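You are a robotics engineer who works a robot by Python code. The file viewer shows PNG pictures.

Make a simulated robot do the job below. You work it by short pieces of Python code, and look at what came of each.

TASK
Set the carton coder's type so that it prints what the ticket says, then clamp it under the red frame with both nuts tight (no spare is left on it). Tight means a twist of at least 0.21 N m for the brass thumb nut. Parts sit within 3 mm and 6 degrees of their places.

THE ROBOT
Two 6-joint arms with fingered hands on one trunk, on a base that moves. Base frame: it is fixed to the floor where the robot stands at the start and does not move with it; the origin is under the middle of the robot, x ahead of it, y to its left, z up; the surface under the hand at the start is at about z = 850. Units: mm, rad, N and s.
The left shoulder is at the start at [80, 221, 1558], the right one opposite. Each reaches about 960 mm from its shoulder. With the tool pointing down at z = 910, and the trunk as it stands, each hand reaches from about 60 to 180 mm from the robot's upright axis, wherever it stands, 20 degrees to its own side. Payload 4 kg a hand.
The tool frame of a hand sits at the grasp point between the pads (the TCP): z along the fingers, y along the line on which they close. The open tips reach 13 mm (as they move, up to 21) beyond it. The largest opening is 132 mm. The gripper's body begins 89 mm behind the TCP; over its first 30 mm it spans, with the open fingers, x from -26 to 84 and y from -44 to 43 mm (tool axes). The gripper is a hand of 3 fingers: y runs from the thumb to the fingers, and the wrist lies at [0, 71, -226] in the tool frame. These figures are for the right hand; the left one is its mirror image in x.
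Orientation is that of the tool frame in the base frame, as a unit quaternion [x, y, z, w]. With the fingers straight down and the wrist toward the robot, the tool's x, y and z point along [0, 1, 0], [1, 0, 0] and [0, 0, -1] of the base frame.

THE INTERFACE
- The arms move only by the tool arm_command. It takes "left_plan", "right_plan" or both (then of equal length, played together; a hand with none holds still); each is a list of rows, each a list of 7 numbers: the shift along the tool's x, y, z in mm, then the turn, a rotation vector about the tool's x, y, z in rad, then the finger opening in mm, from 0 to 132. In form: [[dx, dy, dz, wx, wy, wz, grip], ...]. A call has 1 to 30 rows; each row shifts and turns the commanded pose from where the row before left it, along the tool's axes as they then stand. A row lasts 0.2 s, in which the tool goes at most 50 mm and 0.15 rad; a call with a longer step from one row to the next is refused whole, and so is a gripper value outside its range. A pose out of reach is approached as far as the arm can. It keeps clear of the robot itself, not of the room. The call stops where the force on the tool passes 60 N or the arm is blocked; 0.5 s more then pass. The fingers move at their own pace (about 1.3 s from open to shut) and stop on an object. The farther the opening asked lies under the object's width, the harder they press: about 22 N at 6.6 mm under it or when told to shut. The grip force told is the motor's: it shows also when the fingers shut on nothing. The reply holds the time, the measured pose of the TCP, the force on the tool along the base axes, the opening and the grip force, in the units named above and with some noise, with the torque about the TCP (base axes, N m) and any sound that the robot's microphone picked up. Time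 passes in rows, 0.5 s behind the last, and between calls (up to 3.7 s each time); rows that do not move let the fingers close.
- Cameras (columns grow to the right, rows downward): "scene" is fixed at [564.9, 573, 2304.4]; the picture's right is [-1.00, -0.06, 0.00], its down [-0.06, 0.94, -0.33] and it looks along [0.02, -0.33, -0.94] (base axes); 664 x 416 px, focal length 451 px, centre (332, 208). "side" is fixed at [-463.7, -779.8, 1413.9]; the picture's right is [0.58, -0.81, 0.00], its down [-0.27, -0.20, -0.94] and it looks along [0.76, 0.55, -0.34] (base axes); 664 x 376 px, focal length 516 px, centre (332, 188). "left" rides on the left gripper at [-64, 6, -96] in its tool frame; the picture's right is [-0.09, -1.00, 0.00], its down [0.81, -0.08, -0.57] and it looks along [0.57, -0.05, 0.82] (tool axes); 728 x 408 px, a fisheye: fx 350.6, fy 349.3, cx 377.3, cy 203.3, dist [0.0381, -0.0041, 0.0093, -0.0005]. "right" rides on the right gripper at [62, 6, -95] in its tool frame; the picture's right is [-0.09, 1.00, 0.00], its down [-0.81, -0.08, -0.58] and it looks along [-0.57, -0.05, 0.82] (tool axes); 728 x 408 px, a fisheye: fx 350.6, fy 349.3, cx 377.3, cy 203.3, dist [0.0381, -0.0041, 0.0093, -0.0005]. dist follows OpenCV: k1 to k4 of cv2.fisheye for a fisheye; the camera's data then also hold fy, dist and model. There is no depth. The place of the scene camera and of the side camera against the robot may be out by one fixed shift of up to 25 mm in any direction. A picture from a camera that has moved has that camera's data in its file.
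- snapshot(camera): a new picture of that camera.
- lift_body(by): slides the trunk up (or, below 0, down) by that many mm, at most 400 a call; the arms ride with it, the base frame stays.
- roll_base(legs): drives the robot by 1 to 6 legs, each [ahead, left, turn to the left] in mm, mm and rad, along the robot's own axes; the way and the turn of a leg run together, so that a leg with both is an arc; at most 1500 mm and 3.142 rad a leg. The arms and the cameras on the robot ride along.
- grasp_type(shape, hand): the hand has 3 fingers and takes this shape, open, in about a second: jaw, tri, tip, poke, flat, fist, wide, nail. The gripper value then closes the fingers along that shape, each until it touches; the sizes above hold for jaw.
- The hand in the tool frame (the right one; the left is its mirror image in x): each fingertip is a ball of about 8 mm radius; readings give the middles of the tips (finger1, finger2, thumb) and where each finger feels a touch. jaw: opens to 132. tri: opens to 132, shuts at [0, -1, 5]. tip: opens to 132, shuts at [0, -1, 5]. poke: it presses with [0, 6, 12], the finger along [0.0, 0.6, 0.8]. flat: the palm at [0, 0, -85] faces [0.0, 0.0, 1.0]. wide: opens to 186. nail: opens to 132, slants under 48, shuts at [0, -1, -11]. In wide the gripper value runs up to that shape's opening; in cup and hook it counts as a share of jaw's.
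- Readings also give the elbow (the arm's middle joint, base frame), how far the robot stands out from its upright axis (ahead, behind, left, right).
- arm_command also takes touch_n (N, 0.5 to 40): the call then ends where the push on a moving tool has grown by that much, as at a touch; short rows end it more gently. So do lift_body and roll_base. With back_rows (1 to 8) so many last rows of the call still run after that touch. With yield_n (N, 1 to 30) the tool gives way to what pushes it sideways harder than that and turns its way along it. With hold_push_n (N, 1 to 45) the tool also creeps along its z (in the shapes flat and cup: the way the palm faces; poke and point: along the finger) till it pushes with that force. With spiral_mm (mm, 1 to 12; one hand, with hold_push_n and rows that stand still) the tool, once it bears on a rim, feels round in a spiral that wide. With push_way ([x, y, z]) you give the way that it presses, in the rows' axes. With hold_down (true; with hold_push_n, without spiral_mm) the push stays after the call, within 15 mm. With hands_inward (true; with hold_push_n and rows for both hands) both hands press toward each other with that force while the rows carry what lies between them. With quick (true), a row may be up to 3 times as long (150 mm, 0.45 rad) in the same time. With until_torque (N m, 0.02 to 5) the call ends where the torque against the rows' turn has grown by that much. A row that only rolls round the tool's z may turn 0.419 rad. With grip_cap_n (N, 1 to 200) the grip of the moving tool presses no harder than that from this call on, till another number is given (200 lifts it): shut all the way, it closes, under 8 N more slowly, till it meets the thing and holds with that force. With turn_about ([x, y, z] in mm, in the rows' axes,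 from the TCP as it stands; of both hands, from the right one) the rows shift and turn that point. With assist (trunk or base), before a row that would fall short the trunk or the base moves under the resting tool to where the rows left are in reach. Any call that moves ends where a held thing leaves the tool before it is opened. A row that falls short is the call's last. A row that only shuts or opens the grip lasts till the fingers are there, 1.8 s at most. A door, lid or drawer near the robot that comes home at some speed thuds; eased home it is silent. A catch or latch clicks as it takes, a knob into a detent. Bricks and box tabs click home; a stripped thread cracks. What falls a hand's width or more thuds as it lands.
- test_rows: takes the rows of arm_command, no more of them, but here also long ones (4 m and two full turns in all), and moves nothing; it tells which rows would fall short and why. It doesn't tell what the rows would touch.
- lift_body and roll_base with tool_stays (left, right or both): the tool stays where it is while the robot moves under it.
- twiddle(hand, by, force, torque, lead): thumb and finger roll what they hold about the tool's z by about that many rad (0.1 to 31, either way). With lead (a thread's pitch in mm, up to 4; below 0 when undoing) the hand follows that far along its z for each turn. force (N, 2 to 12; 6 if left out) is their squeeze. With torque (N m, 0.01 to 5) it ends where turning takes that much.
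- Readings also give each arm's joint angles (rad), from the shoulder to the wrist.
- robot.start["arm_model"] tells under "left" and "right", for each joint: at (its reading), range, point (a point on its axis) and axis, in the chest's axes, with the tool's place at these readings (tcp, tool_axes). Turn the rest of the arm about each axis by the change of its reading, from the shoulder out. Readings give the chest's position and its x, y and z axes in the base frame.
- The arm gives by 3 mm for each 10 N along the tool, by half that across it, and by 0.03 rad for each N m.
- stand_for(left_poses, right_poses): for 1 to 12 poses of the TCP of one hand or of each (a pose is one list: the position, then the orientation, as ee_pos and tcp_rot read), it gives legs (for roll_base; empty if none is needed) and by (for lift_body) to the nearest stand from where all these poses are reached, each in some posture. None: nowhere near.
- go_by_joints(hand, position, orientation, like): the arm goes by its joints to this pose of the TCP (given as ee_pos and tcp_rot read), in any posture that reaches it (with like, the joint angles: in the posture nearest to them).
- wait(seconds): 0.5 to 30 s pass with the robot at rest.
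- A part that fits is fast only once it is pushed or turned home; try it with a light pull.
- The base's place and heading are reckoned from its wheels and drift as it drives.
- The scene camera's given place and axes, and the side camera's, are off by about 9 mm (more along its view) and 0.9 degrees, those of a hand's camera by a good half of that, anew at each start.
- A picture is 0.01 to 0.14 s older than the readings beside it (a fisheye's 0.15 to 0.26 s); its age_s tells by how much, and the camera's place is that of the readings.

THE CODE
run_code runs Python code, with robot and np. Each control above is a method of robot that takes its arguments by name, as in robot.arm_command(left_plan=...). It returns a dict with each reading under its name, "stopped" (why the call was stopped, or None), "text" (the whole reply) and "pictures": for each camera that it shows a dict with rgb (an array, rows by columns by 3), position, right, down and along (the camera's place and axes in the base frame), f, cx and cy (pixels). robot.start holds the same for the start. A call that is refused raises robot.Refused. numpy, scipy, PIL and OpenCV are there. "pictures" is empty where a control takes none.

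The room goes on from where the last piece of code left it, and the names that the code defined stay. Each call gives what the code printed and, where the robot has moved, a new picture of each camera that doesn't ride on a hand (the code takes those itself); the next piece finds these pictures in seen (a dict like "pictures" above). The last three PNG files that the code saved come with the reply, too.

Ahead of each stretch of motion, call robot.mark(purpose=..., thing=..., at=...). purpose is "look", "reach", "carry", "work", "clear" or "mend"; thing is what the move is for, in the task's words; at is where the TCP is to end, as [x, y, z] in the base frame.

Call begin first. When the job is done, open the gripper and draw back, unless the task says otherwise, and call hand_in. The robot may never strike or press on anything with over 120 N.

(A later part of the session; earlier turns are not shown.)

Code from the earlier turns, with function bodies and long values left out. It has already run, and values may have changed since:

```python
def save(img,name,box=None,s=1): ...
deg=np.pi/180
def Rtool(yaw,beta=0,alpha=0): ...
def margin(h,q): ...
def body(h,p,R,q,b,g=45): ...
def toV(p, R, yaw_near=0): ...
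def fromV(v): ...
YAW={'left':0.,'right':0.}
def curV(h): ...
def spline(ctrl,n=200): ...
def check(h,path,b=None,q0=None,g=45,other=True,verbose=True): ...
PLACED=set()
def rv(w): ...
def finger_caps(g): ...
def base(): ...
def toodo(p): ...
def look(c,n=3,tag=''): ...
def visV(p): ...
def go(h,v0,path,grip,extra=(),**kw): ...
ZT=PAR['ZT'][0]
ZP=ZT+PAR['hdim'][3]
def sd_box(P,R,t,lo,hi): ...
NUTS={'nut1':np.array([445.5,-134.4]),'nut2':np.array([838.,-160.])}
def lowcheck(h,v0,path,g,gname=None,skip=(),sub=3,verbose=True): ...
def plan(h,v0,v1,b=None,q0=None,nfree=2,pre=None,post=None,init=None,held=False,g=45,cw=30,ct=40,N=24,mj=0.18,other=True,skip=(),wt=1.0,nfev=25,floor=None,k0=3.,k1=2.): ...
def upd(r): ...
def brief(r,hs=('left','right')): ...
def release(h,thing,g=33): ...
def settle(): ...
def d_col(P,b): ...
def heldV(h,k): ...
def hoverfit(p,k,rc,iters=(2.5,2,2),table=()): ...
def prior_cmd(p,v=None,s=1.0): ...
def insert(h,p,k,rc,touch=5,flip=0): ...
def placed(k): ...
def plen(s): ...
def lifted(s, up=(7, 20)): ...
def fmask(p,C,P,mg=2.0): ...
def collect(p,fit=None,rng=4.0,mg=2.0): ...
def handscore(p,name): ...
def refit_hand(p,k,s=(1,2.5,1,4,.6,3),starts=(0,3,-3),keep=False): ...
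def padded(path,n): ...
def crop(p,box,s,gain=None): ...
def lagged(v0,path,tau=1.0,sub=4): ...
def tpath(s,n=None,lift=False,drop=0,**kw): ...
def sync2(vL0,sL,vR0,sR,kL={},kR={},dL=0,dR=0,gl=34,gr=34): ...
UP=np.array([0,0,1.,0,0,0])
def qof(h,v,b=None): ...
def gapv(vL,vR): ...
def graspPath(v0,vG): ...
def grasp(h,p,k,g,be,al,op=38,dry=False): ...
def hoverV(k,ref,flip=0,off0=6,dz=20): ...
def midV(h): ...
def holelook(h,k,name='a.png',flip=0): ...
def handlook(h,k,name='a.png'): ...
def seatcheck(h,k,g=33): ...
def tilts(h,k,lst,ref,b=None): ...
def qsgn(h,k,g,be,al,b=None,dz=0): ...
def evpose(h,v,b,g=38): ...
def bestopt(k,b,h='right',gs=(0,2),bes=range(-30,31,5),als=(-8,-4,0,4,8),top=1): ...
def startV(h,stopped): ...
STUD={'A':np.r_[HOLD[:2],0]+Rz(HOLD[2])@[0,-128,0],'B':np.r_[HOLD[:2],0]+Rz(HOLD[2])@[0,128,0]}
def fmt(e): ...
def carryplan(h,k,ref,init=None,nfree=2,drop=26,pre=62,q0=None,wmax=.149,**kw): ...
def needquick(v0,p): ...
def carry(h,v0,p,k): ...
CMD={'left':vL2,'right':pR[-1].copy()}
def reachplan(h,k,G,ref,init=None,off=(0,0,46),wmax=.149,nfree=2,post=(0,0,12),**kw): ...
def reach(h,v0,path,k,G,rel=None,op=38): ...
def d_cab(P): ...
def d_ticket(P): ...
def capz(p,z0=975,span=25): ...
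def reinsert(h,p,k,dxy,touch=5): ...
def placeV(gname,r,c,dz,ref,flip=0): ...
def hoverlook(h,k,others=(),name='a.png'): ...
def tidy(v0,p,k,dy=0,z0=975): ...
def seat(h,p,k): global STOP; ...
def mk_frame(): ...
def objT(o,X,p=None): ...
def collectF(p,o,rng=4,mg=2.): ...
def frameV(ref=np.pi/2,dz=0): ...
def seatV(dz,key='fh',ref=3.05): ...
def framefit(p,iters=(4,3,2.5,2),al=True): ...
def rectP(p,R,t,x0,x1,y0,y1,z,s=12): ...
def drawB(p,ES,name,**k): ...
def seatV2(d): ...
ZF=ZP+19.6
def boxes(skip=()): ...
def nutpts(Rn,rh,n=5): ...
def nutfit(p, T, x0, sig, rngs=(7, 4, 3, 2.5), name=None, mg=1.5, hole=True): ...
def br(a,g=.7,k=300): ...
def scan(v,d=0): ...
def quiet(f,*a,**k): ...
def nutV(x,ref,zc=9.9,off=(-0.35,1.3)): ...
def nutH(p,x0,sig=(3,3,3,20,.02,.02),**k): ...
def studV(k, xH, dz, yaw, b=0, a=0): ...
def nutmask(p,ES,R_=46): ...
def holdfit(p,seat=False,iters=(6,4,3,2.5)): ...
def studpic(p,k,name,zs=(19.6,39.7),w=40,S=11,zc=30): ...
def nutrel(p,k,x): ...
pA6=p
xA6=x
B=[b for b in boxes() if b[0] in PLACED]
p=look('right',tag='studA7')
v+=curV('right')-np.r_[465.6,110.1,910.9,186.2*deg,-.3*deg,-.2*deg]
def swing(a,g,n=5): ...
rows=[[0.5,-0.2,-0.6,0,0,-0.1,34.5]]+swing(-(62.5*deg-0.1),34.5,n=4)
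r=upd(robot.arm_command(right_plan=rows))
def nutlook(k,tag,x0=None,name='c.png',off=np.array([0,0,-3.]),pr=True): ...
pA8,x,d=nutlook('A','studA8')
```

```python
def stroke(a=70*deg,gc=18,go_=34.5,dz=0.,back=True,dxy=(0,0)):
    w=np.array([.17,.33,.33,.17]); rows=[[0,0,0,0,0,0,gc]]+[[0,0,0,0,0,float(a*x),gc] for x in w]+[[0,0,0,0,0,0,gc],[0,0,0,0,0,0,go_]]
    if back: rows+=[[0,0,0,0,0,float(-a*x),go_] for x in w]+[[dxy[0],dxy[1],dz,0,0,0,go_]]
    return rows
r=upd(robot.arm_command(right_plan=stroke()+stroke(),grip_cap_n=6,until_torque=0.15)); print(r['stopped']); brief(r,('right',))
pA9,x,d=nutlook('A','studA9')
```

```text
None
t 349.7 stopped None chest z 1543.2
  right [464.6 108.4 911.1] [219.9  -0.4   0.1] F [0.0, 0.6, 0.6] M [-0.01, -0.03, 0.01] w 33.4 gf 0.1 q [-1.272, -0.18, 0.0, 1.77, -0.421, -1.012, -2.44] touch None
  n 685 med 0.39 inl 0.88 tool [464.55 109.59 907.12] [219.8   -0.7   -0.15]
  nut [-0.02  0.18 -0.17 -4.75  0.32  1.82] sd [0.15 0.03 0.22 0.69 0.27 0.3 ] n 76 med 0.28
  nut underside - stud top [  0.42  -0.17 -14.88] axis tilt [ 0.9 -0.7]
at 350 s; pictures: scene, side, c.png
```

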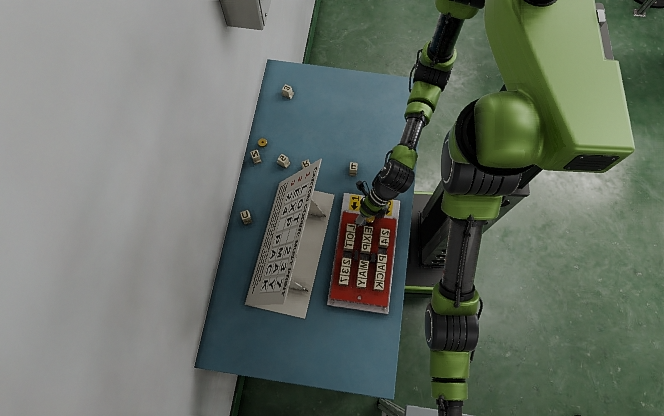

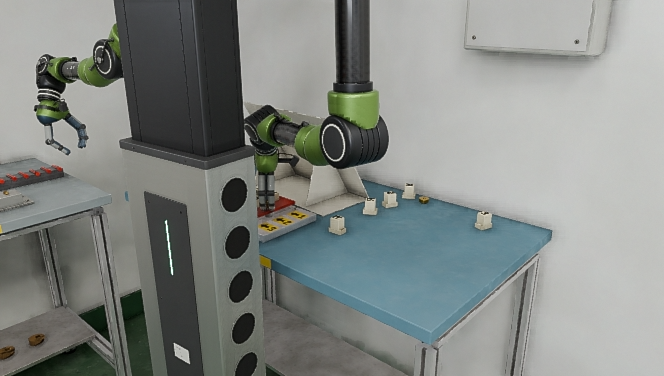

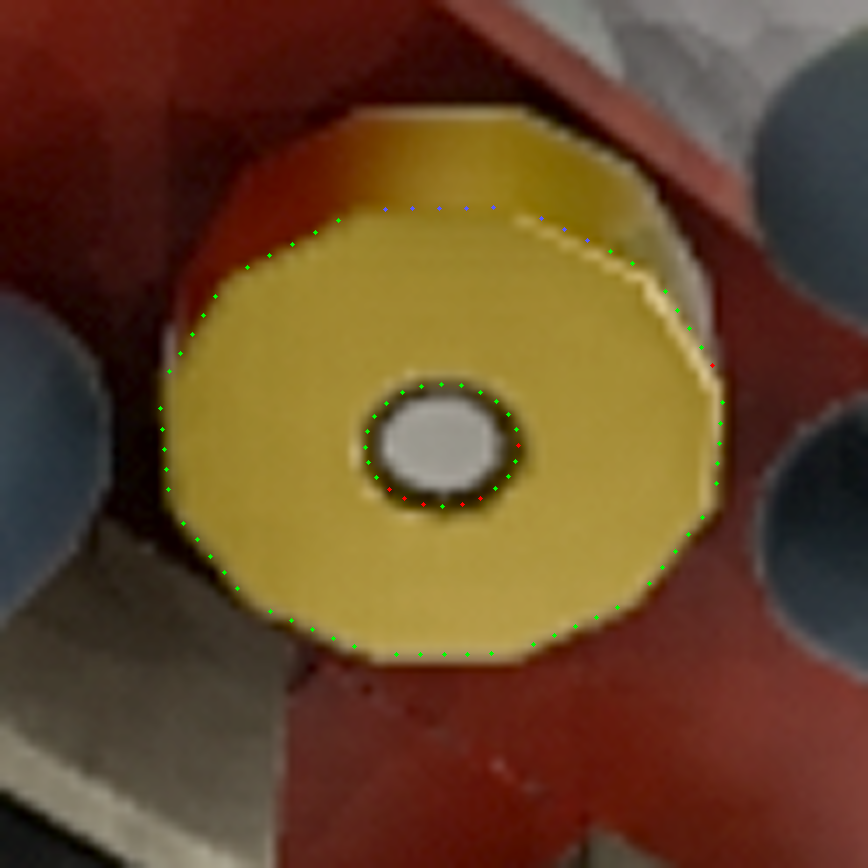

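```python
def corr(x,d,tgt,n=2,zmin=-20.1+15.6):
    e=x[:2]-tgt; e=np.where(np.abs(e)>0.7,e*0.6,0)
    top=d[2]+14; tool=top+x[2]           # heights over the stud's top
    want=max(top-0.23*n-0.2+0.1,zmin); return e,float(np.clip(tool-want,-1,1.2))
def rundown(k,x,d,calls,tgt,a=71*deg,cap=8,stop=-19.0,ut=0.15):
    for i in range(calls):
        e,dz=corr(x,d,np.array(tgt))
        r=upd(robot.arm_command(right_plan=stroke(a,dz=dz/2,dxy=e.tolist())+stroke(a,dz=dz/2),grip_cap_n=cap,until_torque=ut))
        p,x,d=quiet(nutlook,k,'run'); print(r['time_s'],r['stopped'],'yaw',(curV('right')[3]/deg).round(1),'nut in hand',x[:4].round(1),'depth',d[2].round(2),'F',r['right_contact_force'],'corr',e.round(1),round(dz,2))
        if r['stopped'] or d[2]<stop: break
    return p,x,d
pA10,x,d=rundown('A',x,d,4,(-0.4,0.9))
```

```text
357.8 None yaw 219.8 nut in hand [ 0.2  0.   0.8 18.7] depth -15.66 F [-0.4, -0.3, 0.6] corr [ 0.  -0.4] 0.39
366.2 None yaw 220.1 nut in hand [-0.   0.5 -0.3 -2.3] depth -15.91 F [-0.5, 1.0, -0.6] corr [ 0.  -0.5] 1.2
374.6 None yaw 220.1 nut in hand [ 0.1  0.4  0.4 11.9] depth -16.34 F [-0.8, 0.1, -0.1] corr [0. 0.] 0.24
383.0 None yaw 220.0 nut in hand [ 1.3  1.1 -1.4 -6.4] depth -16.87 F [-0.4, -0.9, -0.8] corr [0. 0.] 0.92
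at 383 s; pictures: scene, side, c.png
```

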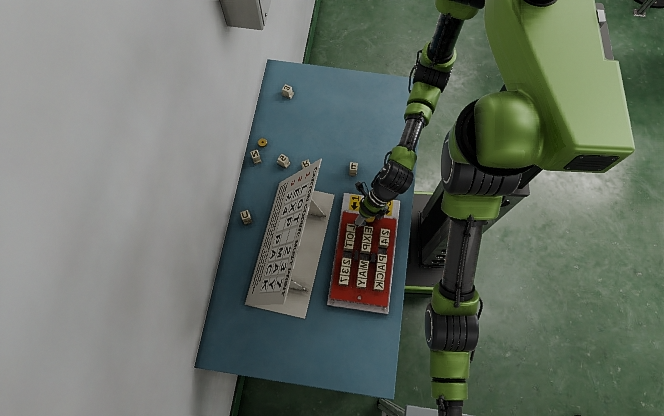

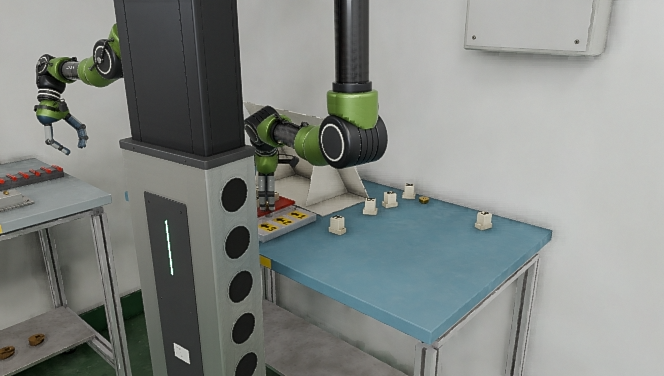

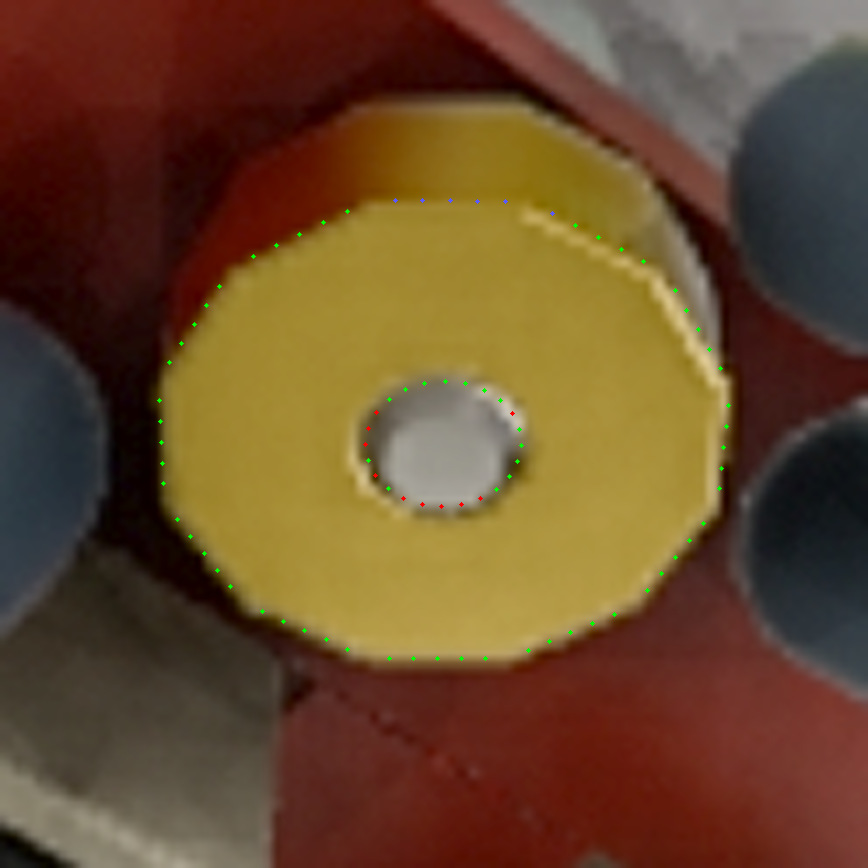

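```python
def nutlook(k,tag,name='c.png',off=np.array([0,0,-3.]),hole=False):
    p=look('right',tag=tag); v=curV('right'); v[:3]+=off; prior_cmd(p,v); ES=holdfit(p)
    x=quiet(nutH,p,[0,.8,0,0,0,0],sig=(2,2,2,30,.3,.3),rngs=(8,5,3),hole=hole)
    x=nutH(p,x,sig=(2,2,2,30,.3,.3),rngs=(3,2.5),name=name,hole=hole); d=nutrel(p,k,x); return p,x,d
def corr(x,d,tgt,n=2,zmin=-20.1+15.8):
    e=x[:2]-tgt; e=np.where(np.abs(e)>0.9,e*0.5,0)
    top=d[2]+14; tool=top+x[2]
    want=max(top-0.25*n+0.2,zmin); return e,float(np.clip((tool-want)*0.7,-0.6,0.7))
pA11,x,d=rundown('A',x,d,4,(-0.2,0.8),stop=-18.9)
```

```text
391.3 None yaw 220.1 nut in hand [-0.5  0.4  0.6  8.4] depth -17.74 F [-0.3, 0.2, 0.1] corr [0.7 0. ] -0.6
399.7 None yaw 220.0 nut in hand [-0.6  1.1  0.1 -5.6] depth -17.93 F [-0.6, -0.1, -0.7] corr [0. 0.] 0.63
407.9 None yaw 220.3 nut in hand [-0.9  1.2  0.4  6.2] depth -18.45 F [-0.5, 0.5, 0.6] corr [0. 0.] 0.27
415.9 None yaw 220.1 nut in hand [ -0.7   0.8   1.2 -11.6] depth -18.94 F [0.0, -0.1, -0.4] corr [0. 0.] 0.2
at 416 s; pictures: scene, side, c.png
```

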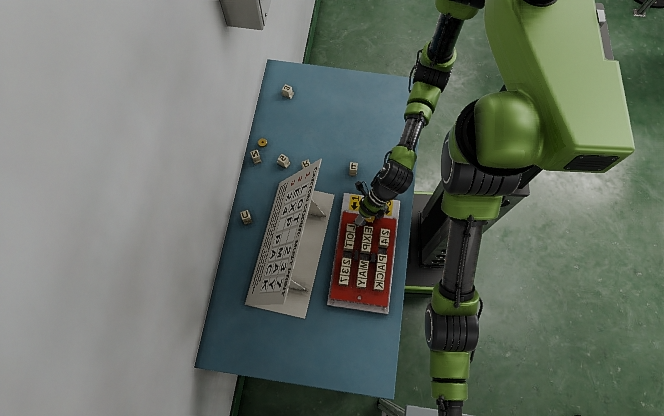

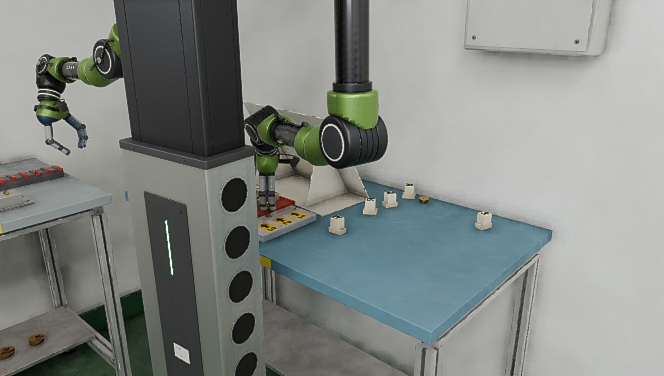

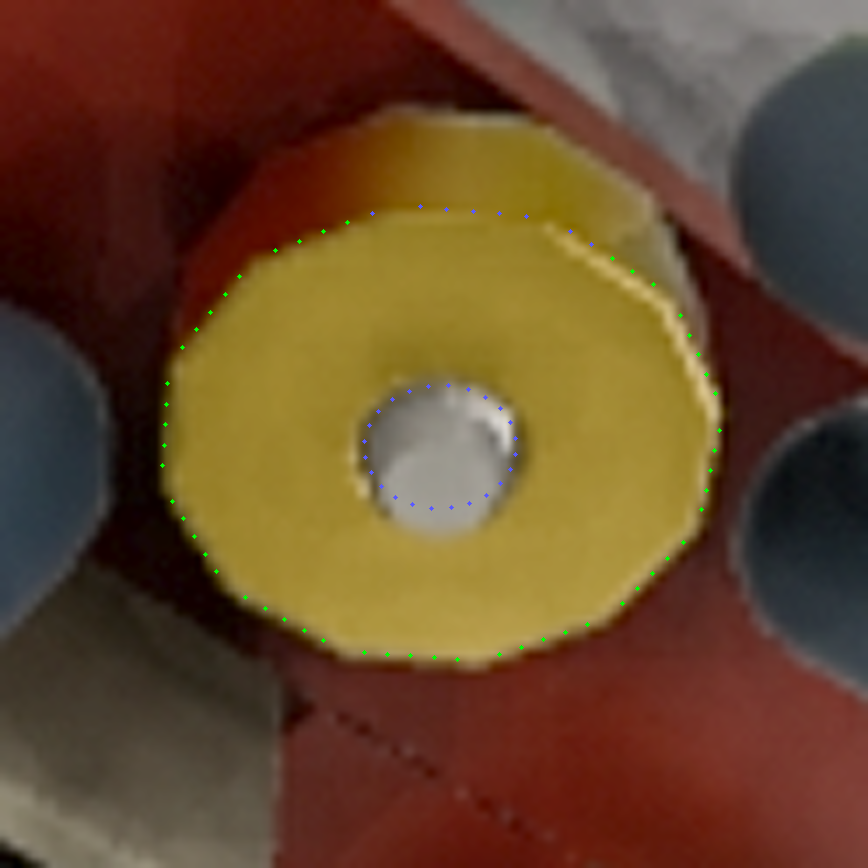

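```python
def turnrows(a,g,n):
    w=np.array([.5]+[1]*(n-2)+[.5]); return [[0,0,0,0,0,float(a*x),g] for x in w/w.sum()]
def single(k,x,d,tgt,y0,a=71*deg,cap=8,ut=0.11,n=6):
    r=upd(robot.arm_command(right_plan=[[0,0,0,0,0,0,18]]+turnrows(a,18,n),grip_cap_n=cap,until_torque=ut))
    print(r['time_s'],r['stopped'],'yaw',(curV('right')[3]/deg).round(1),'F',r['right_contact_force'],'M',r['right_moment'],'gf',r['right_grasp_force'],'touch',r['right_touch'])
    if r['stopped'] or r['right_moment'][2]>0.09: return None
    e,dz=corr(x,d,np.array(tgt),n=1)
    r=upd(robot.arm_command(right_plan=[[0,0,0,0,0,0,34.5]]+turnrows(-a,34.5,4)+[[float(e[0]),float(e[1]),dz,0,0,0,34.5]]))
    p,x,d=quiet(nutlook,k,'run'); print('    yaw',(curV('right')[3]/deg).round(1),'nut in hand',x[:4].round(1),'depth',d[2].round(2),'corr',e.round(1),round(dz,2),r['right_touch'])
    return p,x,d
for i in range(5):
    o=single('A',x,d,(-0.2,0.8),220)
    if o is None: break
    p,x,d=o
```

```text
418.4 None yaw 149.2 F [-1.3, -2.8, 0.0] M [0.03, 0.0, 0.01] gf 8.1 touch [[9.1, 11.8, 5.2], [-10.3, 13.3, 5.3], [-1.6, -12.4, 3.3]]
Traceback (most recent call last):
  File "code219", line 12, in <module>
    o=single('A',x,d,(-0.2,0.8),220)
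  File "code219", line 9, in single
    p,x,d=quiet(nutlook,k,'run'); print('    yaw',(curV('right')[3]/deg).round(1),'nut in hand',x[:4].round(1),'depth',d[2].round(2),'corr',e.round(1),round(dz,2),r['right_touch'])
                                                                                                                                                                   ~^^^^^^^^^^^^^^^
KeyError: 'right_touch'
at 421 s; pictures: scene, side, c.png
```

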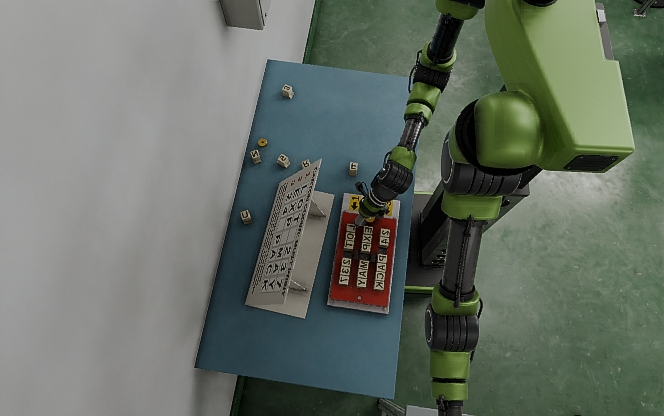

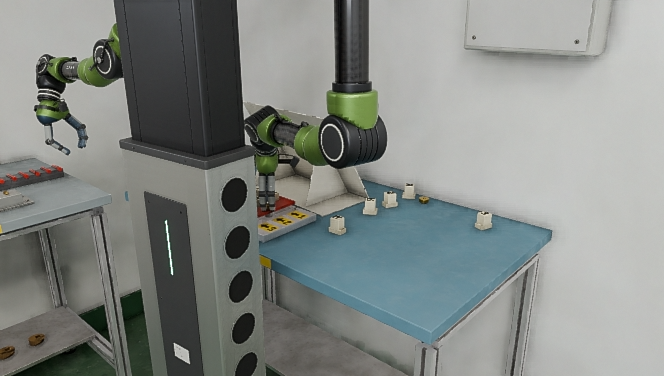

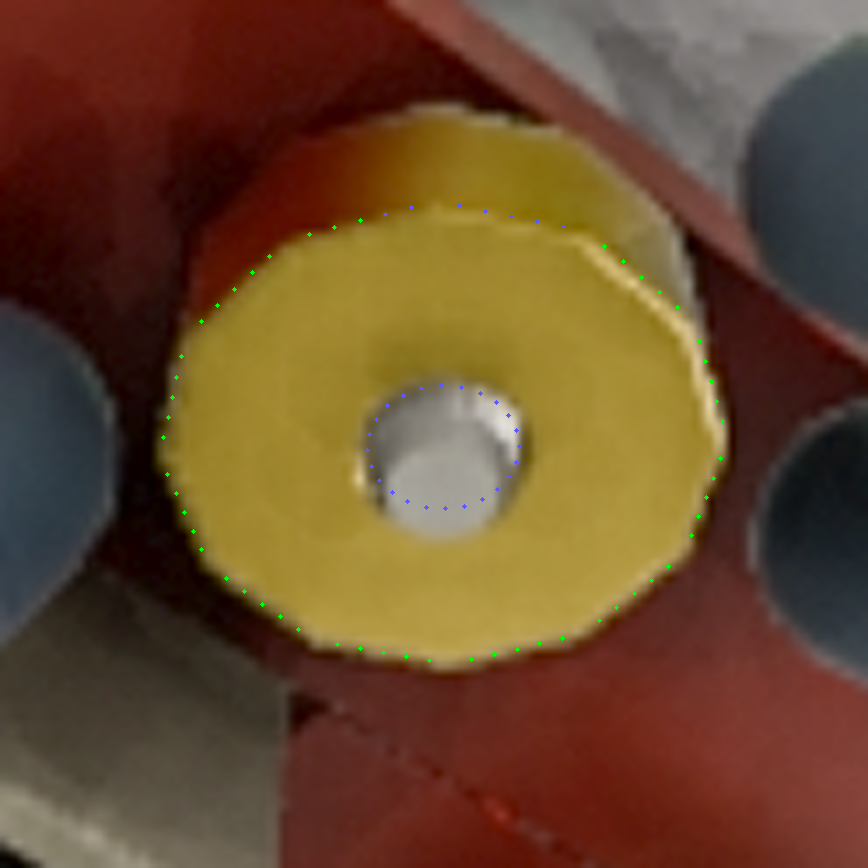

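```python
def single(k,x,d,tgt,a=71*deg,cap=8,ut=0.11,n=6):
    r=upd(robot.arm_command(right_plan=[[0,0,0,0,0,0,18]]+turnrows(a,18,n),grip_cap_n=cap,until_torque=ut))
    print(r['time_s'],r['stopped'],'yaw',(curV('right')[3]/deg).round(1),'F',r['right_contact_force'],'M',r['right_moment'],'gf',r['right_grasp_force'],'touch',r.get('right_touch'))
    if r['stopped'] or r['right_moment'][2]>0.09: return None
    e,dz=corr(x,d,np.array(tgt),n=1)
    r=upd(robot.arm_command(right_plan=[[0,0,0,0,0,0,34.5]]+turnrows(-a,34.5,4)+[[float(e[0]),float(e[1]),dz,0,0,0,34.5]]))
    p,x,d=quiet(nutlook,k,'run'); print('    yaw',(curV('right')[3]/deg).round(1),'nut in hand',x[:4].round(1),'depth',d[2].round(2),'corr',e.round(1),round(dz,2),r.get('right_touch'))
    return p,x,d
p,x,d=nutlook('A','run')
for i in range(5):
    o=single('A',x,d,(-0.2,0.8))
    if o is None: break
    p,x,d=o
```

```text
n 685 med 0.31 inl 0.87 tool [465.13 109.51 904.02] [219.65  -0.44  -0.5 ]
  nut [-0.76  0.58  1.28 11.26  0.68  0.62] sd [0.14 0.03 0.21 0.71 0.23 0.24] n 53 med 0.19
  nut underside - stud top [  0.05   0.24 -19.42] axis tilt [ 0.3 -0. ]
423.3 None yaw 148.6 F [-2.1, -2.6, 0.2] M [0.04, 0.0, 0.06] gf 8.2 touch [[6.9, 14.3, 5.0], [-8.6, 13.1, 5.2], [1.0, -12.9, 3.0]]
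    yaw 219.9 nut in hand [-1.   0.8  0.7  1.7] depth -19.11 corr [0. 0.] 0.11 None
428.4 None yaw 148.8 F [0.8, -0.6, -0.7] M [0.0, -0.02, 0.03] gf 8.3 touch [[9.7, 12.5, 5.2], [-10.3, 13.0, 4.8], [-1.7, -14.2, 3.2]]
    yaw 220.3 nut in hand [-0.7  0.3  1.3 -4.3] depth -19.79 corr [0. 0.] -0.06 None
433.1 stopped in row 7 (right hand): the torque grew by the amount asked; the commanded pose is now the measured one yaw 170.4 F [-0.9, 2.5, -0.3] M [0.03, 0.01, -0.12] gf 8.3 touch [[7.4, 15.3, 5.5], [-8.6, 14.0, 4.7], [1.1, -13.0, 4.3]]
at 433 s; pictures: scene, side, c.png
```

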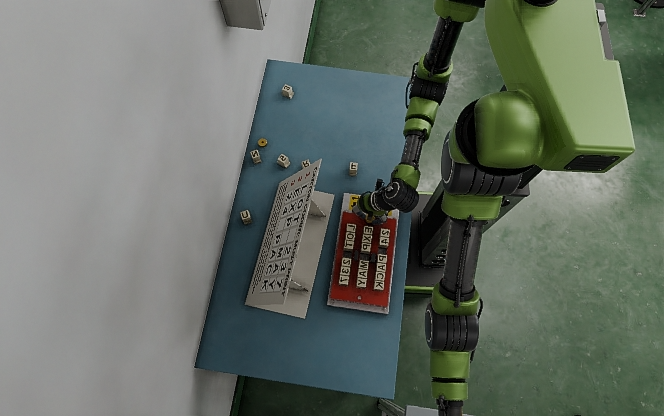

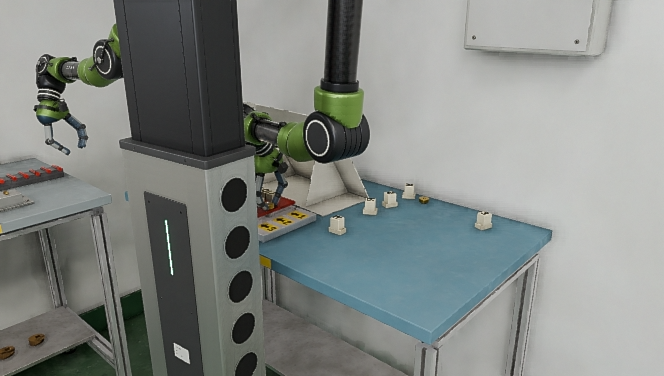

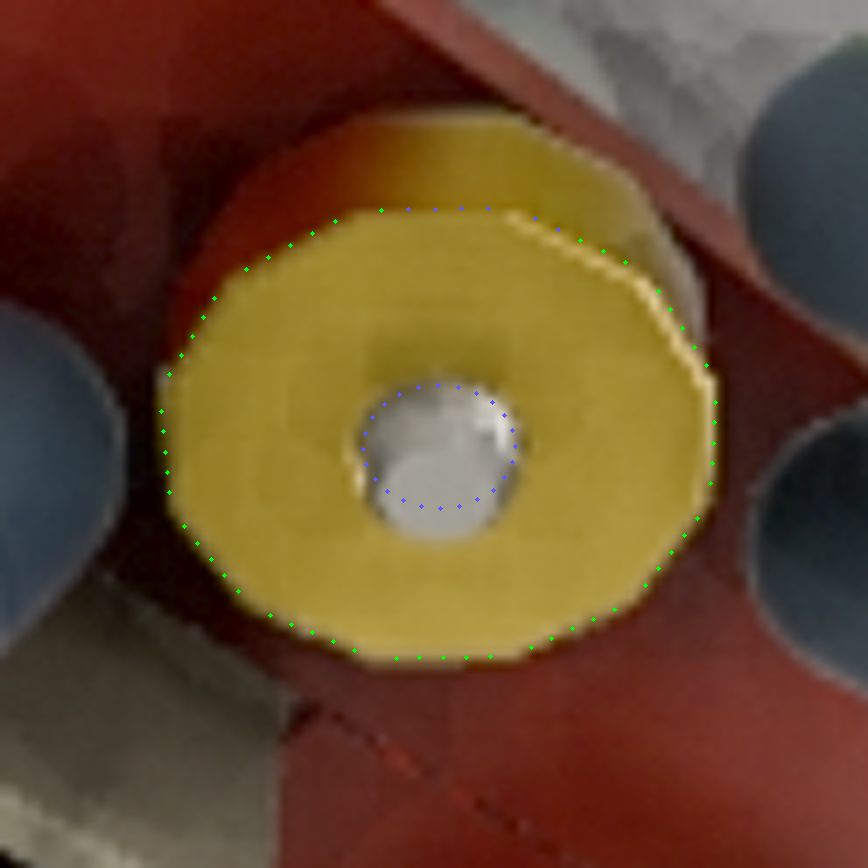

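```python
def nutang(k,tag='t',name='c.png'):
    p,x,d=quiet(nutlook,k,tag,name=name); v=visV(p); return (v[3]/deg+90+x[3])%30,x,d,p
print('nut angle',nutang('A')[:3])
r=upd(robot.arm_command(right_plan=[[0,0,0,0,0,0.03,18]]*4+[[0,0,0,0,0,0,18]]*2,grip_cap_n=20,until_torque=0.36))
brief(r,('right',)); print('nut angle',nutang('A')[:3])
```

```text
nut angle (np.float64(17.96248471540821), array([-0.43023803,  1.43157648,  0.54709092, -0.30325555,  0.19290389, -0.01598892]), array([  0.19498106,  -0.32981231, -18.68604045]))
t 435.1 stopped None chest z 1543.2
  right [466.2 107.5 906.5] [163.9  -0.1  -0.7] F [-1.07, 0.31, 0.01] M [-0.01, 0.03, 0.18] w 22.6 gf 15.4 q [-1.346, -0.021, 0.0, 1.604, -0.684, -1.614, -1.529] touch [[7.7, 14.7, 4.6], [-8.0, 12.9, 5.0], [0.9, -13.7, 2.4]]
nut angle (np.float64(17.128701789098443), array([-0.36032002,  1.55966702,  0.2706606 ,  3.14898659,  0.27053366, -0.16619721]), array([  0.05251015,  -0.27587979, -18.88095406]))
at 435 s; pictures: scene, side, c.png
```

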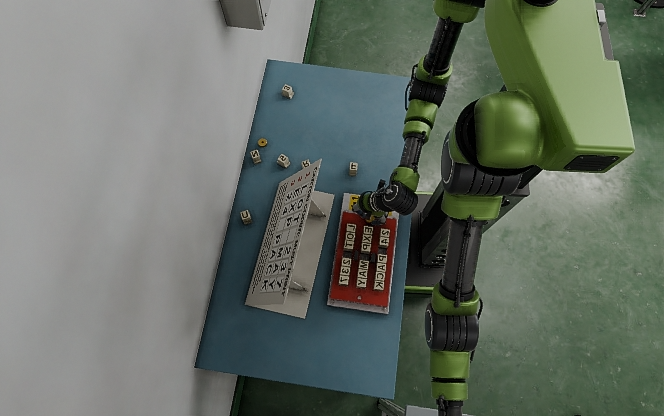

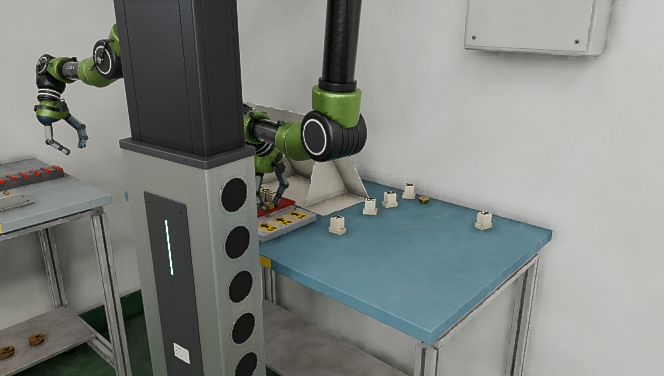

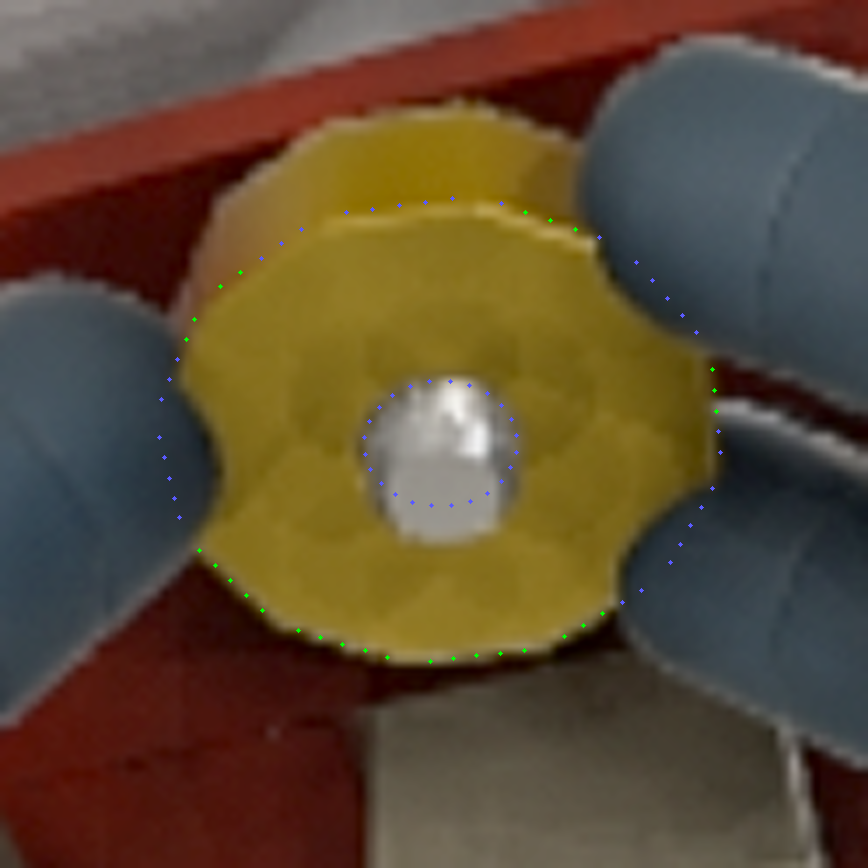

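```python
r=upd(robot.arm_command(right_plan=[[0,0,0,0,0,0.02,14]]*4+[[0,0,0,0,0,0,14]]*2,until_torque=0.16))
brief(r,('right',)); print([l for l in r['text'].split('\n') if 'sound' in l or 'heard' in l]); print('nut angle',nutang('A')[:3])
r=settle(); print(r['right_moment'],r['right_mean force'])
```

```text
t 437.2 stopped None chest z 1543.2
  right [466.2 107.3 906.4] [159.3   0.1  -0.7] F [-2.24, -0.43, -0.02] M [0.01, 0.06, 0.27] w 22.6 gf 20.2 q [-1.346, -0.005, 0.0, 1.587, -0.681, -1.663, -1.468] touch [[7.9, 14.0, 4.9], [-8.7, 13.2, 4.8], [1.6, -12.8, 3.2]]
[]
nut angle (np.float64(15.711307331355556), array([-0.60050241,  1.63235454,  0.46877221,  6.28383934,  0.1477031 , -0.34562085]), array([  0.02709062,  -0.02276043, -19.31840079]))
[-0.01, 0.08, 0.31] [-2.37, -0.39, -0.08]
at 438 s; pictures: scene, side, c.png
```

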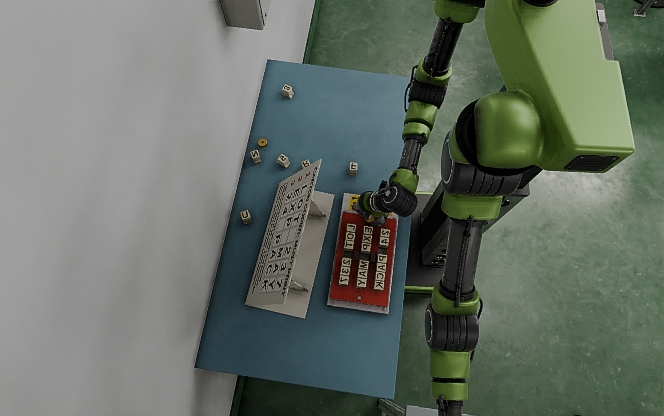

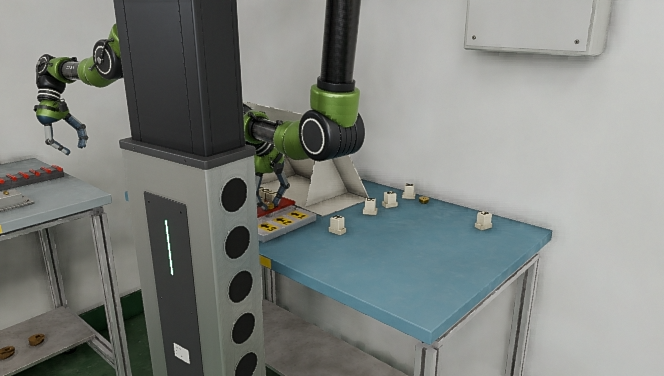

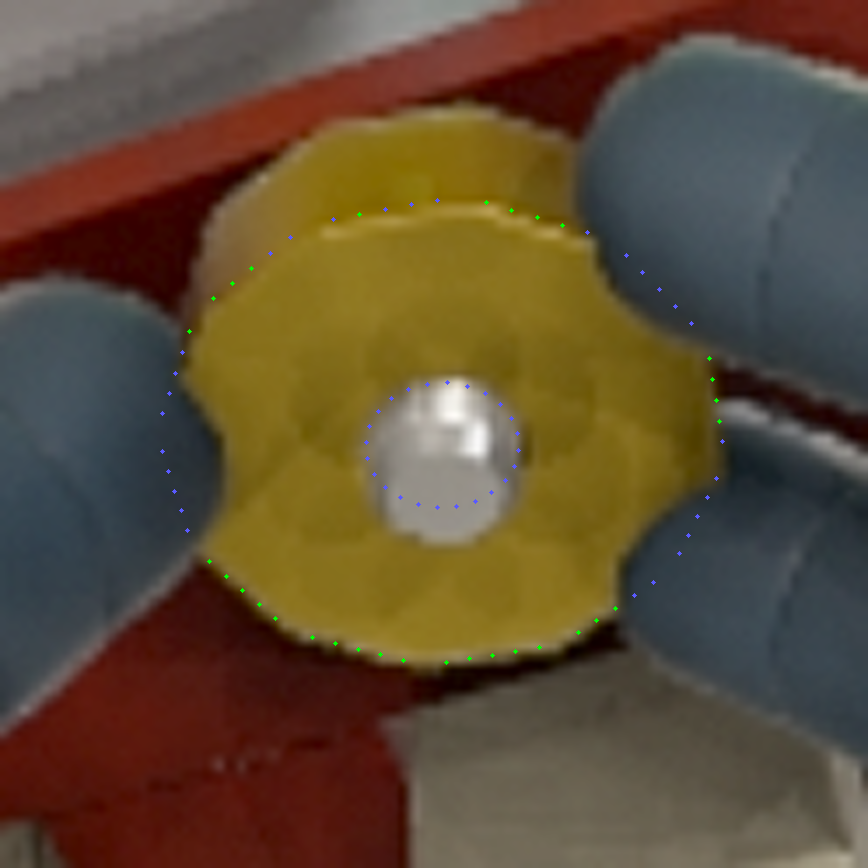

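```python
b0=base(); print(np.round(b0,2))
cB=np.r_[STUD['B'][:2],ZF+15.5]
def rangeB(b,ys=(130,147,164,181,198),h='right'):
    m=9; c=999
    for y in ys:
        v=np.r_[cB,y*deg,0,0]; q=qof(h,v,b)
        if q is None: return -9,0
        mm=margin(h,q); mm[2]=min(mm[2],q[3]-.33); m=min(m,mm.min(),abs(q[5])-.05); P,r=body(h,*fromV(v),q,b,35); c=min(c,(d_ticket(P)-r).min(),(d_col(P,b)-r).min())
    return m,c
for th in (0,-0.2,0.2):
  for dzz in (30,0,-60):
    for dx in (0,40):
        print('th',th,'dz',dzz,'dx',dx,' '.join('%5.2f/%3d'%rangeB([b0[0]+dx,b0[1]+dy,th,b0[3]+dzz]) for dy in (100,150,200,250,300,350,400,450,500)))
NUTS['nut2']=np.array([845.4,-161.2])
for dzz in (0,-30,-60):
    b=list(b0); b[3]+=dzz
    for y in (108.5,123.5,138.5):
        row=[]
        for ln in (0,2,4,6):
            R=rv(np.array([0.093,0.996,0])*-ln*deg)@Rtool(y*deg,0,0); v=toV(np.r_[NUTS['nut2'],ZT+15.5],R,y*deg); e=evpose('right',v,b,g=37); lc=lowcheck('right',v+UP*40,[v],37,skip=('nut1','nut2'),verbose=False)
            row.append('-' if e is None else '%.2f w%3.0f N%4.1f'%(e[0],e[1],lc.get(('hand','N'),(12,))[0]))
        print(dzz,y,row)
```

```text
[235.64 -16.04   0.   -15.3 ]
th 0 dz 30 dx 0  0.01/ 82  0.25/ 75  0.19/ 75  0.17/ 80  0.17/ 91  0.19/111  0.24/116  0.32/116  0.40/116
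th 0 dz 30 dx 40  0.17/ 68  0.20/ 64  0.14/ 67  0.11/ 74  0.11/ 93  0.13/107  0.17/116  0.24/116  0.34/116
th 0 dz 0 dx 0  0.27/ 80  0.16/ 74  0.11/ 75  0.09/ 81  0.10/ 92  0.12/113  0.17/116  0.25/116  0.36/116
th 0 dz 0 dx 40  0.21/ 67  0.11/ 64  0.06/ 67  0.04/ 75  0.04/ 95  0.06/107  0.10/116  0.17/116  0.27/116
th 0 dz -60 dx 0  0.07/ 79 -0.00/ 74 -0.04/ 75 -0.05/ 81 -0.04/ 93 -0.01/113  0.04/116  0.12/116  0.23/116
th 0 dz -60 dx 40  0.02/ 66 -0.05/ 64 -0.09/ 67 -0.11/ 76 -0.11/ 96 -0.08/107 -0.04/116  0.03/116  0.14/116
th -0.2 dz 30 dx 0 -9.00/  0  0.36/ 64  0.27/ 64  0.24/ 69  0.24/ 78  0.26/ 96  0.30/116  0.37/116  0.22/116
th -0.2 dz 30 dx 40 -9.00/  0  0.29/ 51  0.21/ 54  0.18/ 61  0.18/ 79  0.20/ 99  0.24/109  0.31/116  0.41/116
th -0.2 dz 0 dx 0 -9.00/  0  0.25/ 63  0.19/ 63  0.16/ 69  0.16/ 79  0.19/ 98  0.23/116  0.31/116  0.19/116
th -0.2 dz 0 dx 40  0.20/ 47  0.19/ 51  0.13/ 54  0.10/ 62  0.10/ 81  0.12/ 99  0.17/109  0.24/116  0.34/116
th -0.2 dz -60 dx 0  0.17/ 62  0.08/ 62  0.04/ 63  0.02/ 70  0.03/ 80  0.05/ 99  0.10/116  0.17/116  0.15/116
th -0.2 dz -60 dx 40  0.10/ 48  0.02/ 51 -0.02/ 54 -0.04/ 63 -0.04/ 82 -0.01/ 98  0.03/108  0.10/116  0.21/116
th 0.2 dz 30 dx 0  0.26/ 91  0.17/ 84  0.12/ 85  0.11/ 90  0.11/103  0.14/116  0.19/116  0.27/116  0.39/116
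th 0.2 dz 30 dx 40  0.22/ 79  0.12/ 75  0.07/ 78  0.05/ 87  0.05/108  0.07/115  0.11/116  0.17/112  0.27/112
th 0.2 dz 0 dx 0  0.15/ 89  0.08/ 83  0.04/ 86  0.03/ 91  0.04/105  0.07/116  0.12/116  0.20/116  0.32/116
th 0.2 dz 0 dx 40  0.11/ 77  0.03/ 75 -0.01/ 79 -0.03/ 88 -0.02/110 -0.00/115  0.04/116  0.10/112  0.20/112
th 0.2 dz -60 dx 0 -0.02/ 87 -0.08/ 83 -0.11/ 86 -0.11/ 91 -0.10/105 -0.07/116 -0.02/116  0.07/116  0.20/116
th 0.2 dz -60 dx 40 -0.07/ 77 -0.12/ 76 -0.16/ 79 -0.17/ 88 -0.17/109 -0.15/115 -0.11/116 -0.04/112  0.07/112
0 108.5 ['0.48 w  7 N-0.8', '0.53 w 12 N-0.2', '0.56 w 17 N 0.4', '0.58 w 21 N 1.0']
0 123.5 ['0.60 w  7 N 9.5', '0.63 w 11 N 9.3', '0.66 w 13 N 9.1', '0.69 w 15 N 9.0']
0 138.5 ['0.69 w  0 N12.0', '0.72 w  2 N12.0', '0.74 w  3 N12.0', '0.76 w  5 N12.0']
-30 108.5 ['0.47 w  7 N-0.8', '0.48 w 12 N-0.2', '0.50 w 17 N 0.4', '0.51 w 21 N 1.0']
-30 123.5 ['0.61 w  7 N 9.5', '0.63 w 11 N 9.3', '0.65 w 13 N 9.1', '0.67 w 15 N 9.0']
-30 138.5 ['0.76 w  0 N12.0', '0.78 w  2 N12.0', '0.81 w  3 N12.0', '0.83 w  5 N12.0']
-60 108.5 ['0.40 w  7 N-0.8', '0.41 w 12 N-0.2', '0.43 w 17 N 0.4', '0.45 w 21 N 1.0']
-60 123.5 ['0.54 w  7 N 9.5', '0.56 w 11 N 9.3', '0.58 w 13 N 9.1', '0.60 w 15 N 9.0']
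-60 138.5 ['0.69 w  0 N12.0', '0.71 w  2 N12.0', '0.74 w  3 N12.0', '0.76 w  5 N12.0']
at 438 s; pictures: none, as the robot has not moved
```

```python
pAt=allp_last=None
a_,x,d,pAt=nutang('A'); vA=visV(pAt)
def leanV(c,yaw,ln):
    R=rv(np.array([0.093,0.996,0])*-ln*deg)@Rtool(yaw,0,0); return toV(np.array(c,float),R,yaw)
vN2=leanV(np.r_[NUTS['nut2'],ZT+15.8],122*deg,2.5); vh2=leanV(vN2[:3]+[-9,-2,42],122*deg,4); print(vN2[3:]/deg)
s=plan('right',vA,vh2,pre=[0,0,55],post=[-10,-2,20],init=[[490,-70,965,2.6,0,0],[680,-175,960,2.25,0,0]],g=38,floor=ZP+52,ct=50,skip=('nut1',))
pN2=tpath(s,lift=True); check('right',pN2,g=38); lowcheck('right',vA,pN2,37,skip=('nut1',)); print(np.c_[pN2[:,:3].round(1),(pN2[:,3:]/deg).round(1)])
pl=look('left',tag='park'); save(pl['rgb'],'a.png',s=2)
```

```text
[122.02632947  -1.98820121   1.51727926]
right rows 16 joint margins [0.52 0.87 0.57 2.14 0.27 1.09] max dq [0.15 0.1  0.17 0.02 0.07 0.09] 
  clear wall/ticket/column/table/other [ 23.  48.  89.  43. 239.] at [15  6  0 15  1] q end [-0.28  0.29  0.    1.21 -0.72 -1.29 -1.7 ]
  near: {('hand', 'E'): (7.8, 1.0), ('hand', '2a'): (8.1, 0.0), ('hand', 'frameS'): (2.5, 0.0)}
[[ 465.6  108.2  910.3  159.4    0.2   -0.6]
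 [ 465.6  108.2  923.3  159.4    0.2   -0.6]
 [ 470.6   92.5  935.9  158.3   -0.4   -0.5]
 [ 486.2   51.8  943.3  155.1   -1.7   -0.2]
 [ 507.2   12.7  944.8  151.7   -2.9    0. ]
 [ 534.   -22.5  947.9  148.1   -3.8    0.2]
 [ 566.7  -51.1  956.6  144.6   -4.3    0.3]
 [ 603.   -73.4  968.9  141.2   -4.5    0.3]
 [ 641.5  -91.5  981.5  137.9   -4.4    0.3]
 [ 681.8 -107.1  991.7  134.5   -4.1    0.4]
 [ 723.5 -121.9  995.2  131.2   -3.8    0.6]
 [ 763.6 -136.9  984.8  127.8   -3.5    1. ]
 [ 797.9 -150.9  960.6  124.8   -3.3    1.6]
 [ 819.1 -159.3  936.4  123.1   -3.2    2.1]
 [ 831.1 -162.9  918.1  122.2   -3.2    2.4]
 [ 836.4 -163.2  908.3  122.1   -3.2    2.4]]
at 438 s; pictures: c.png, a.png
```

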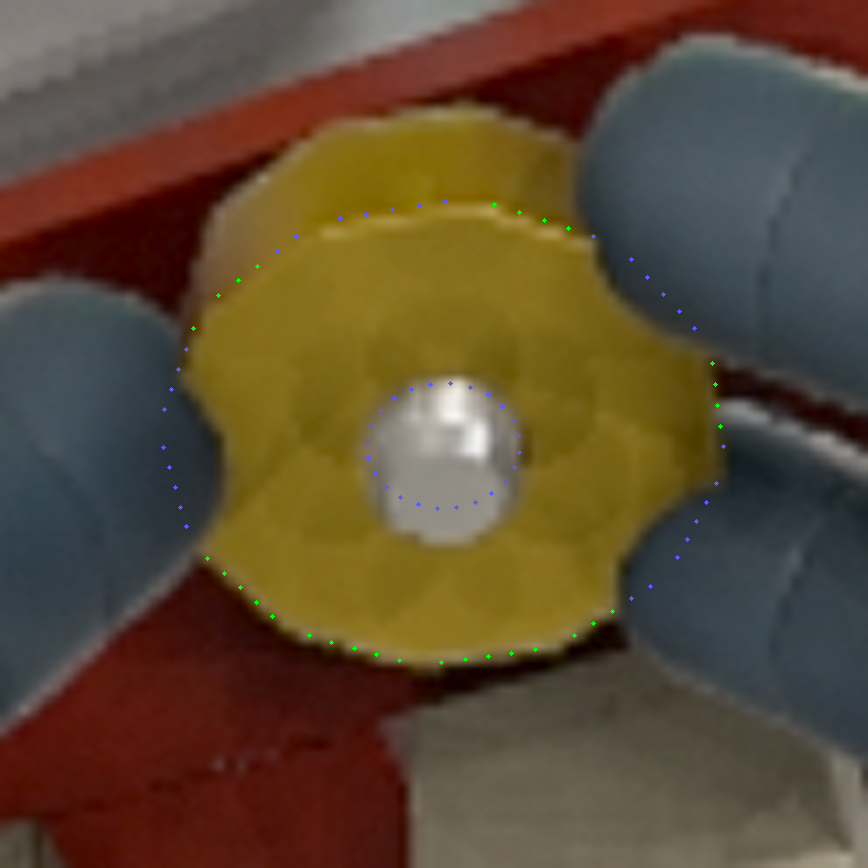

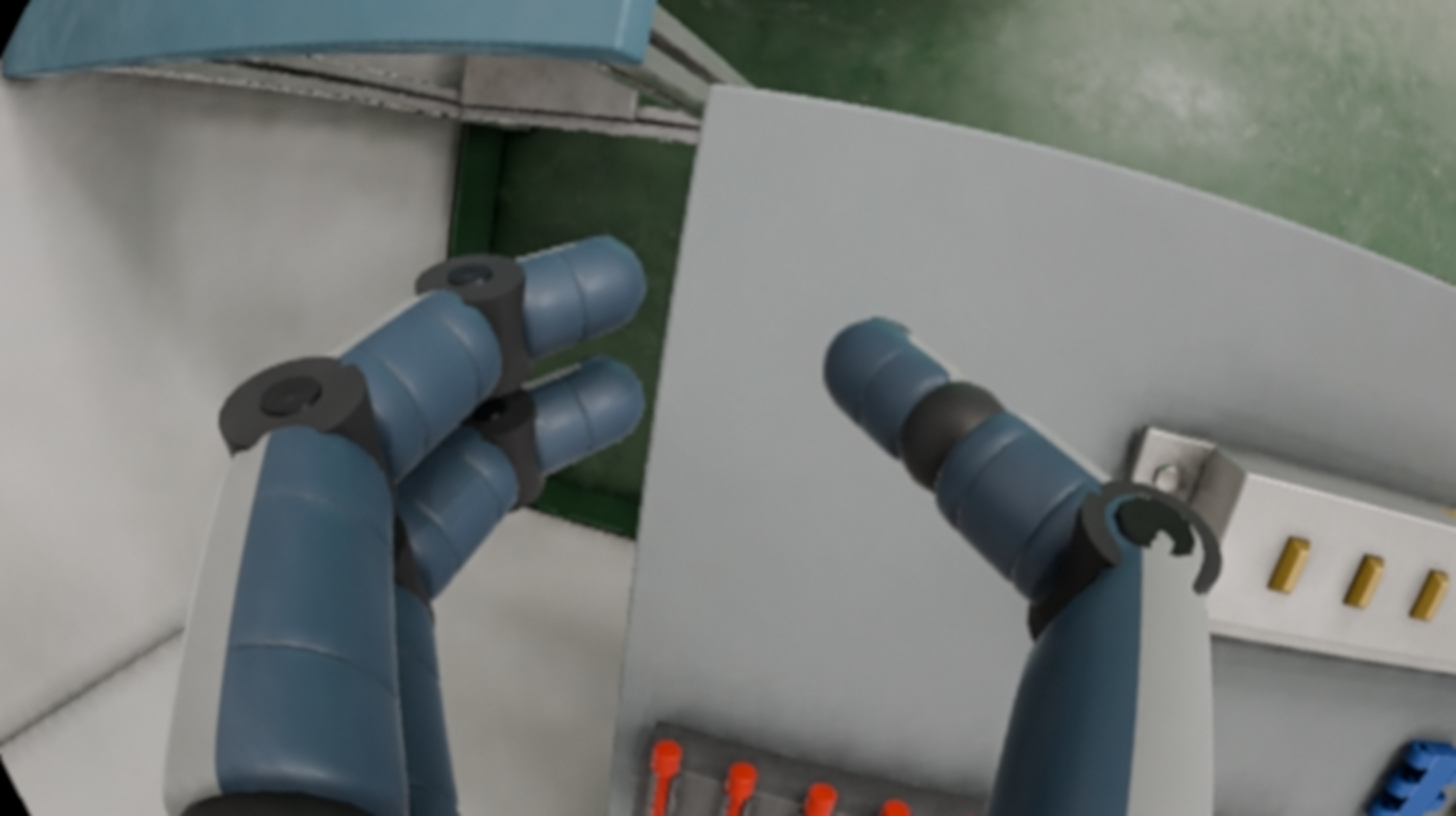

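```python
s=spline(np.array([vA,vA+UP*50,[490,-55,955,2.62,-.04,0],[670,-150,952,2.3,-.06,.02],vh2+[-12,-2,18,0,0,0],vh2]))
pN2=tpath(s,lift=True); qs,cl=check('right',pN2,g=38); lc=lowcheck('right',pN2[1],pN2[2:],37,skip=('nut1',)); print(pN2[:,2].round())
assert cl[:,1].min()>45 and cl[:,0].min()>20
r=release('right','brass thumb nut',35)
robot.mark(purpose='reach',thing='second brass thumb nut',at=toodo(vN2))
r=go('right',vA,pN2,[35]*3+[38]*(len(pN2)-3)); r=settle(); CMD['right']=vh2.copy(); brief(r,('right',))
p=look('right',tag='nut2'); pN2a=p; v=midV('right'); v[2]-=1.5; prior_cmd(p,v); save(p['rgb'],'a.png',s=2)
```

```text
right rows 16 joint margins [0.52 0.82 0.54 2.14 0.25 1.16] max dq [0.16 0.11 0.15 0.01 0.07 0.07] 
  clear wall/ticket/column/table/other [ 23.  53.  89.  43. 239.] at [15 10  0 15  1] q end [-0.28  0.29  0.    1.21 -0.72 -1.29 -1.7 ]
  near: {('hand', 'E'): (11.2, 0.0)}
[910. 923. 937. 949. 953. 954. 954. 953. 951. 949. 945. 939. 932. 924. 915. 908.]
t 443.7 stopped None chest z 1542.4
  right [ 834.3 -165.7  910.9] [121.8  -3.4   2.4] F [-0.03, -0.09, -0.03] M [-0.02, -0.02, -0.01] w 36.2 gf 0.1 q [-0.276, 0.279, 0.0, 1.23, -0.719, -1.297, -1.695] touch None
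    right reading - commanded [-2.1 -2.5  2.6] [-0.2 -0.2 -0. ]
at 444 s; pictures: scene, side, a.png
```

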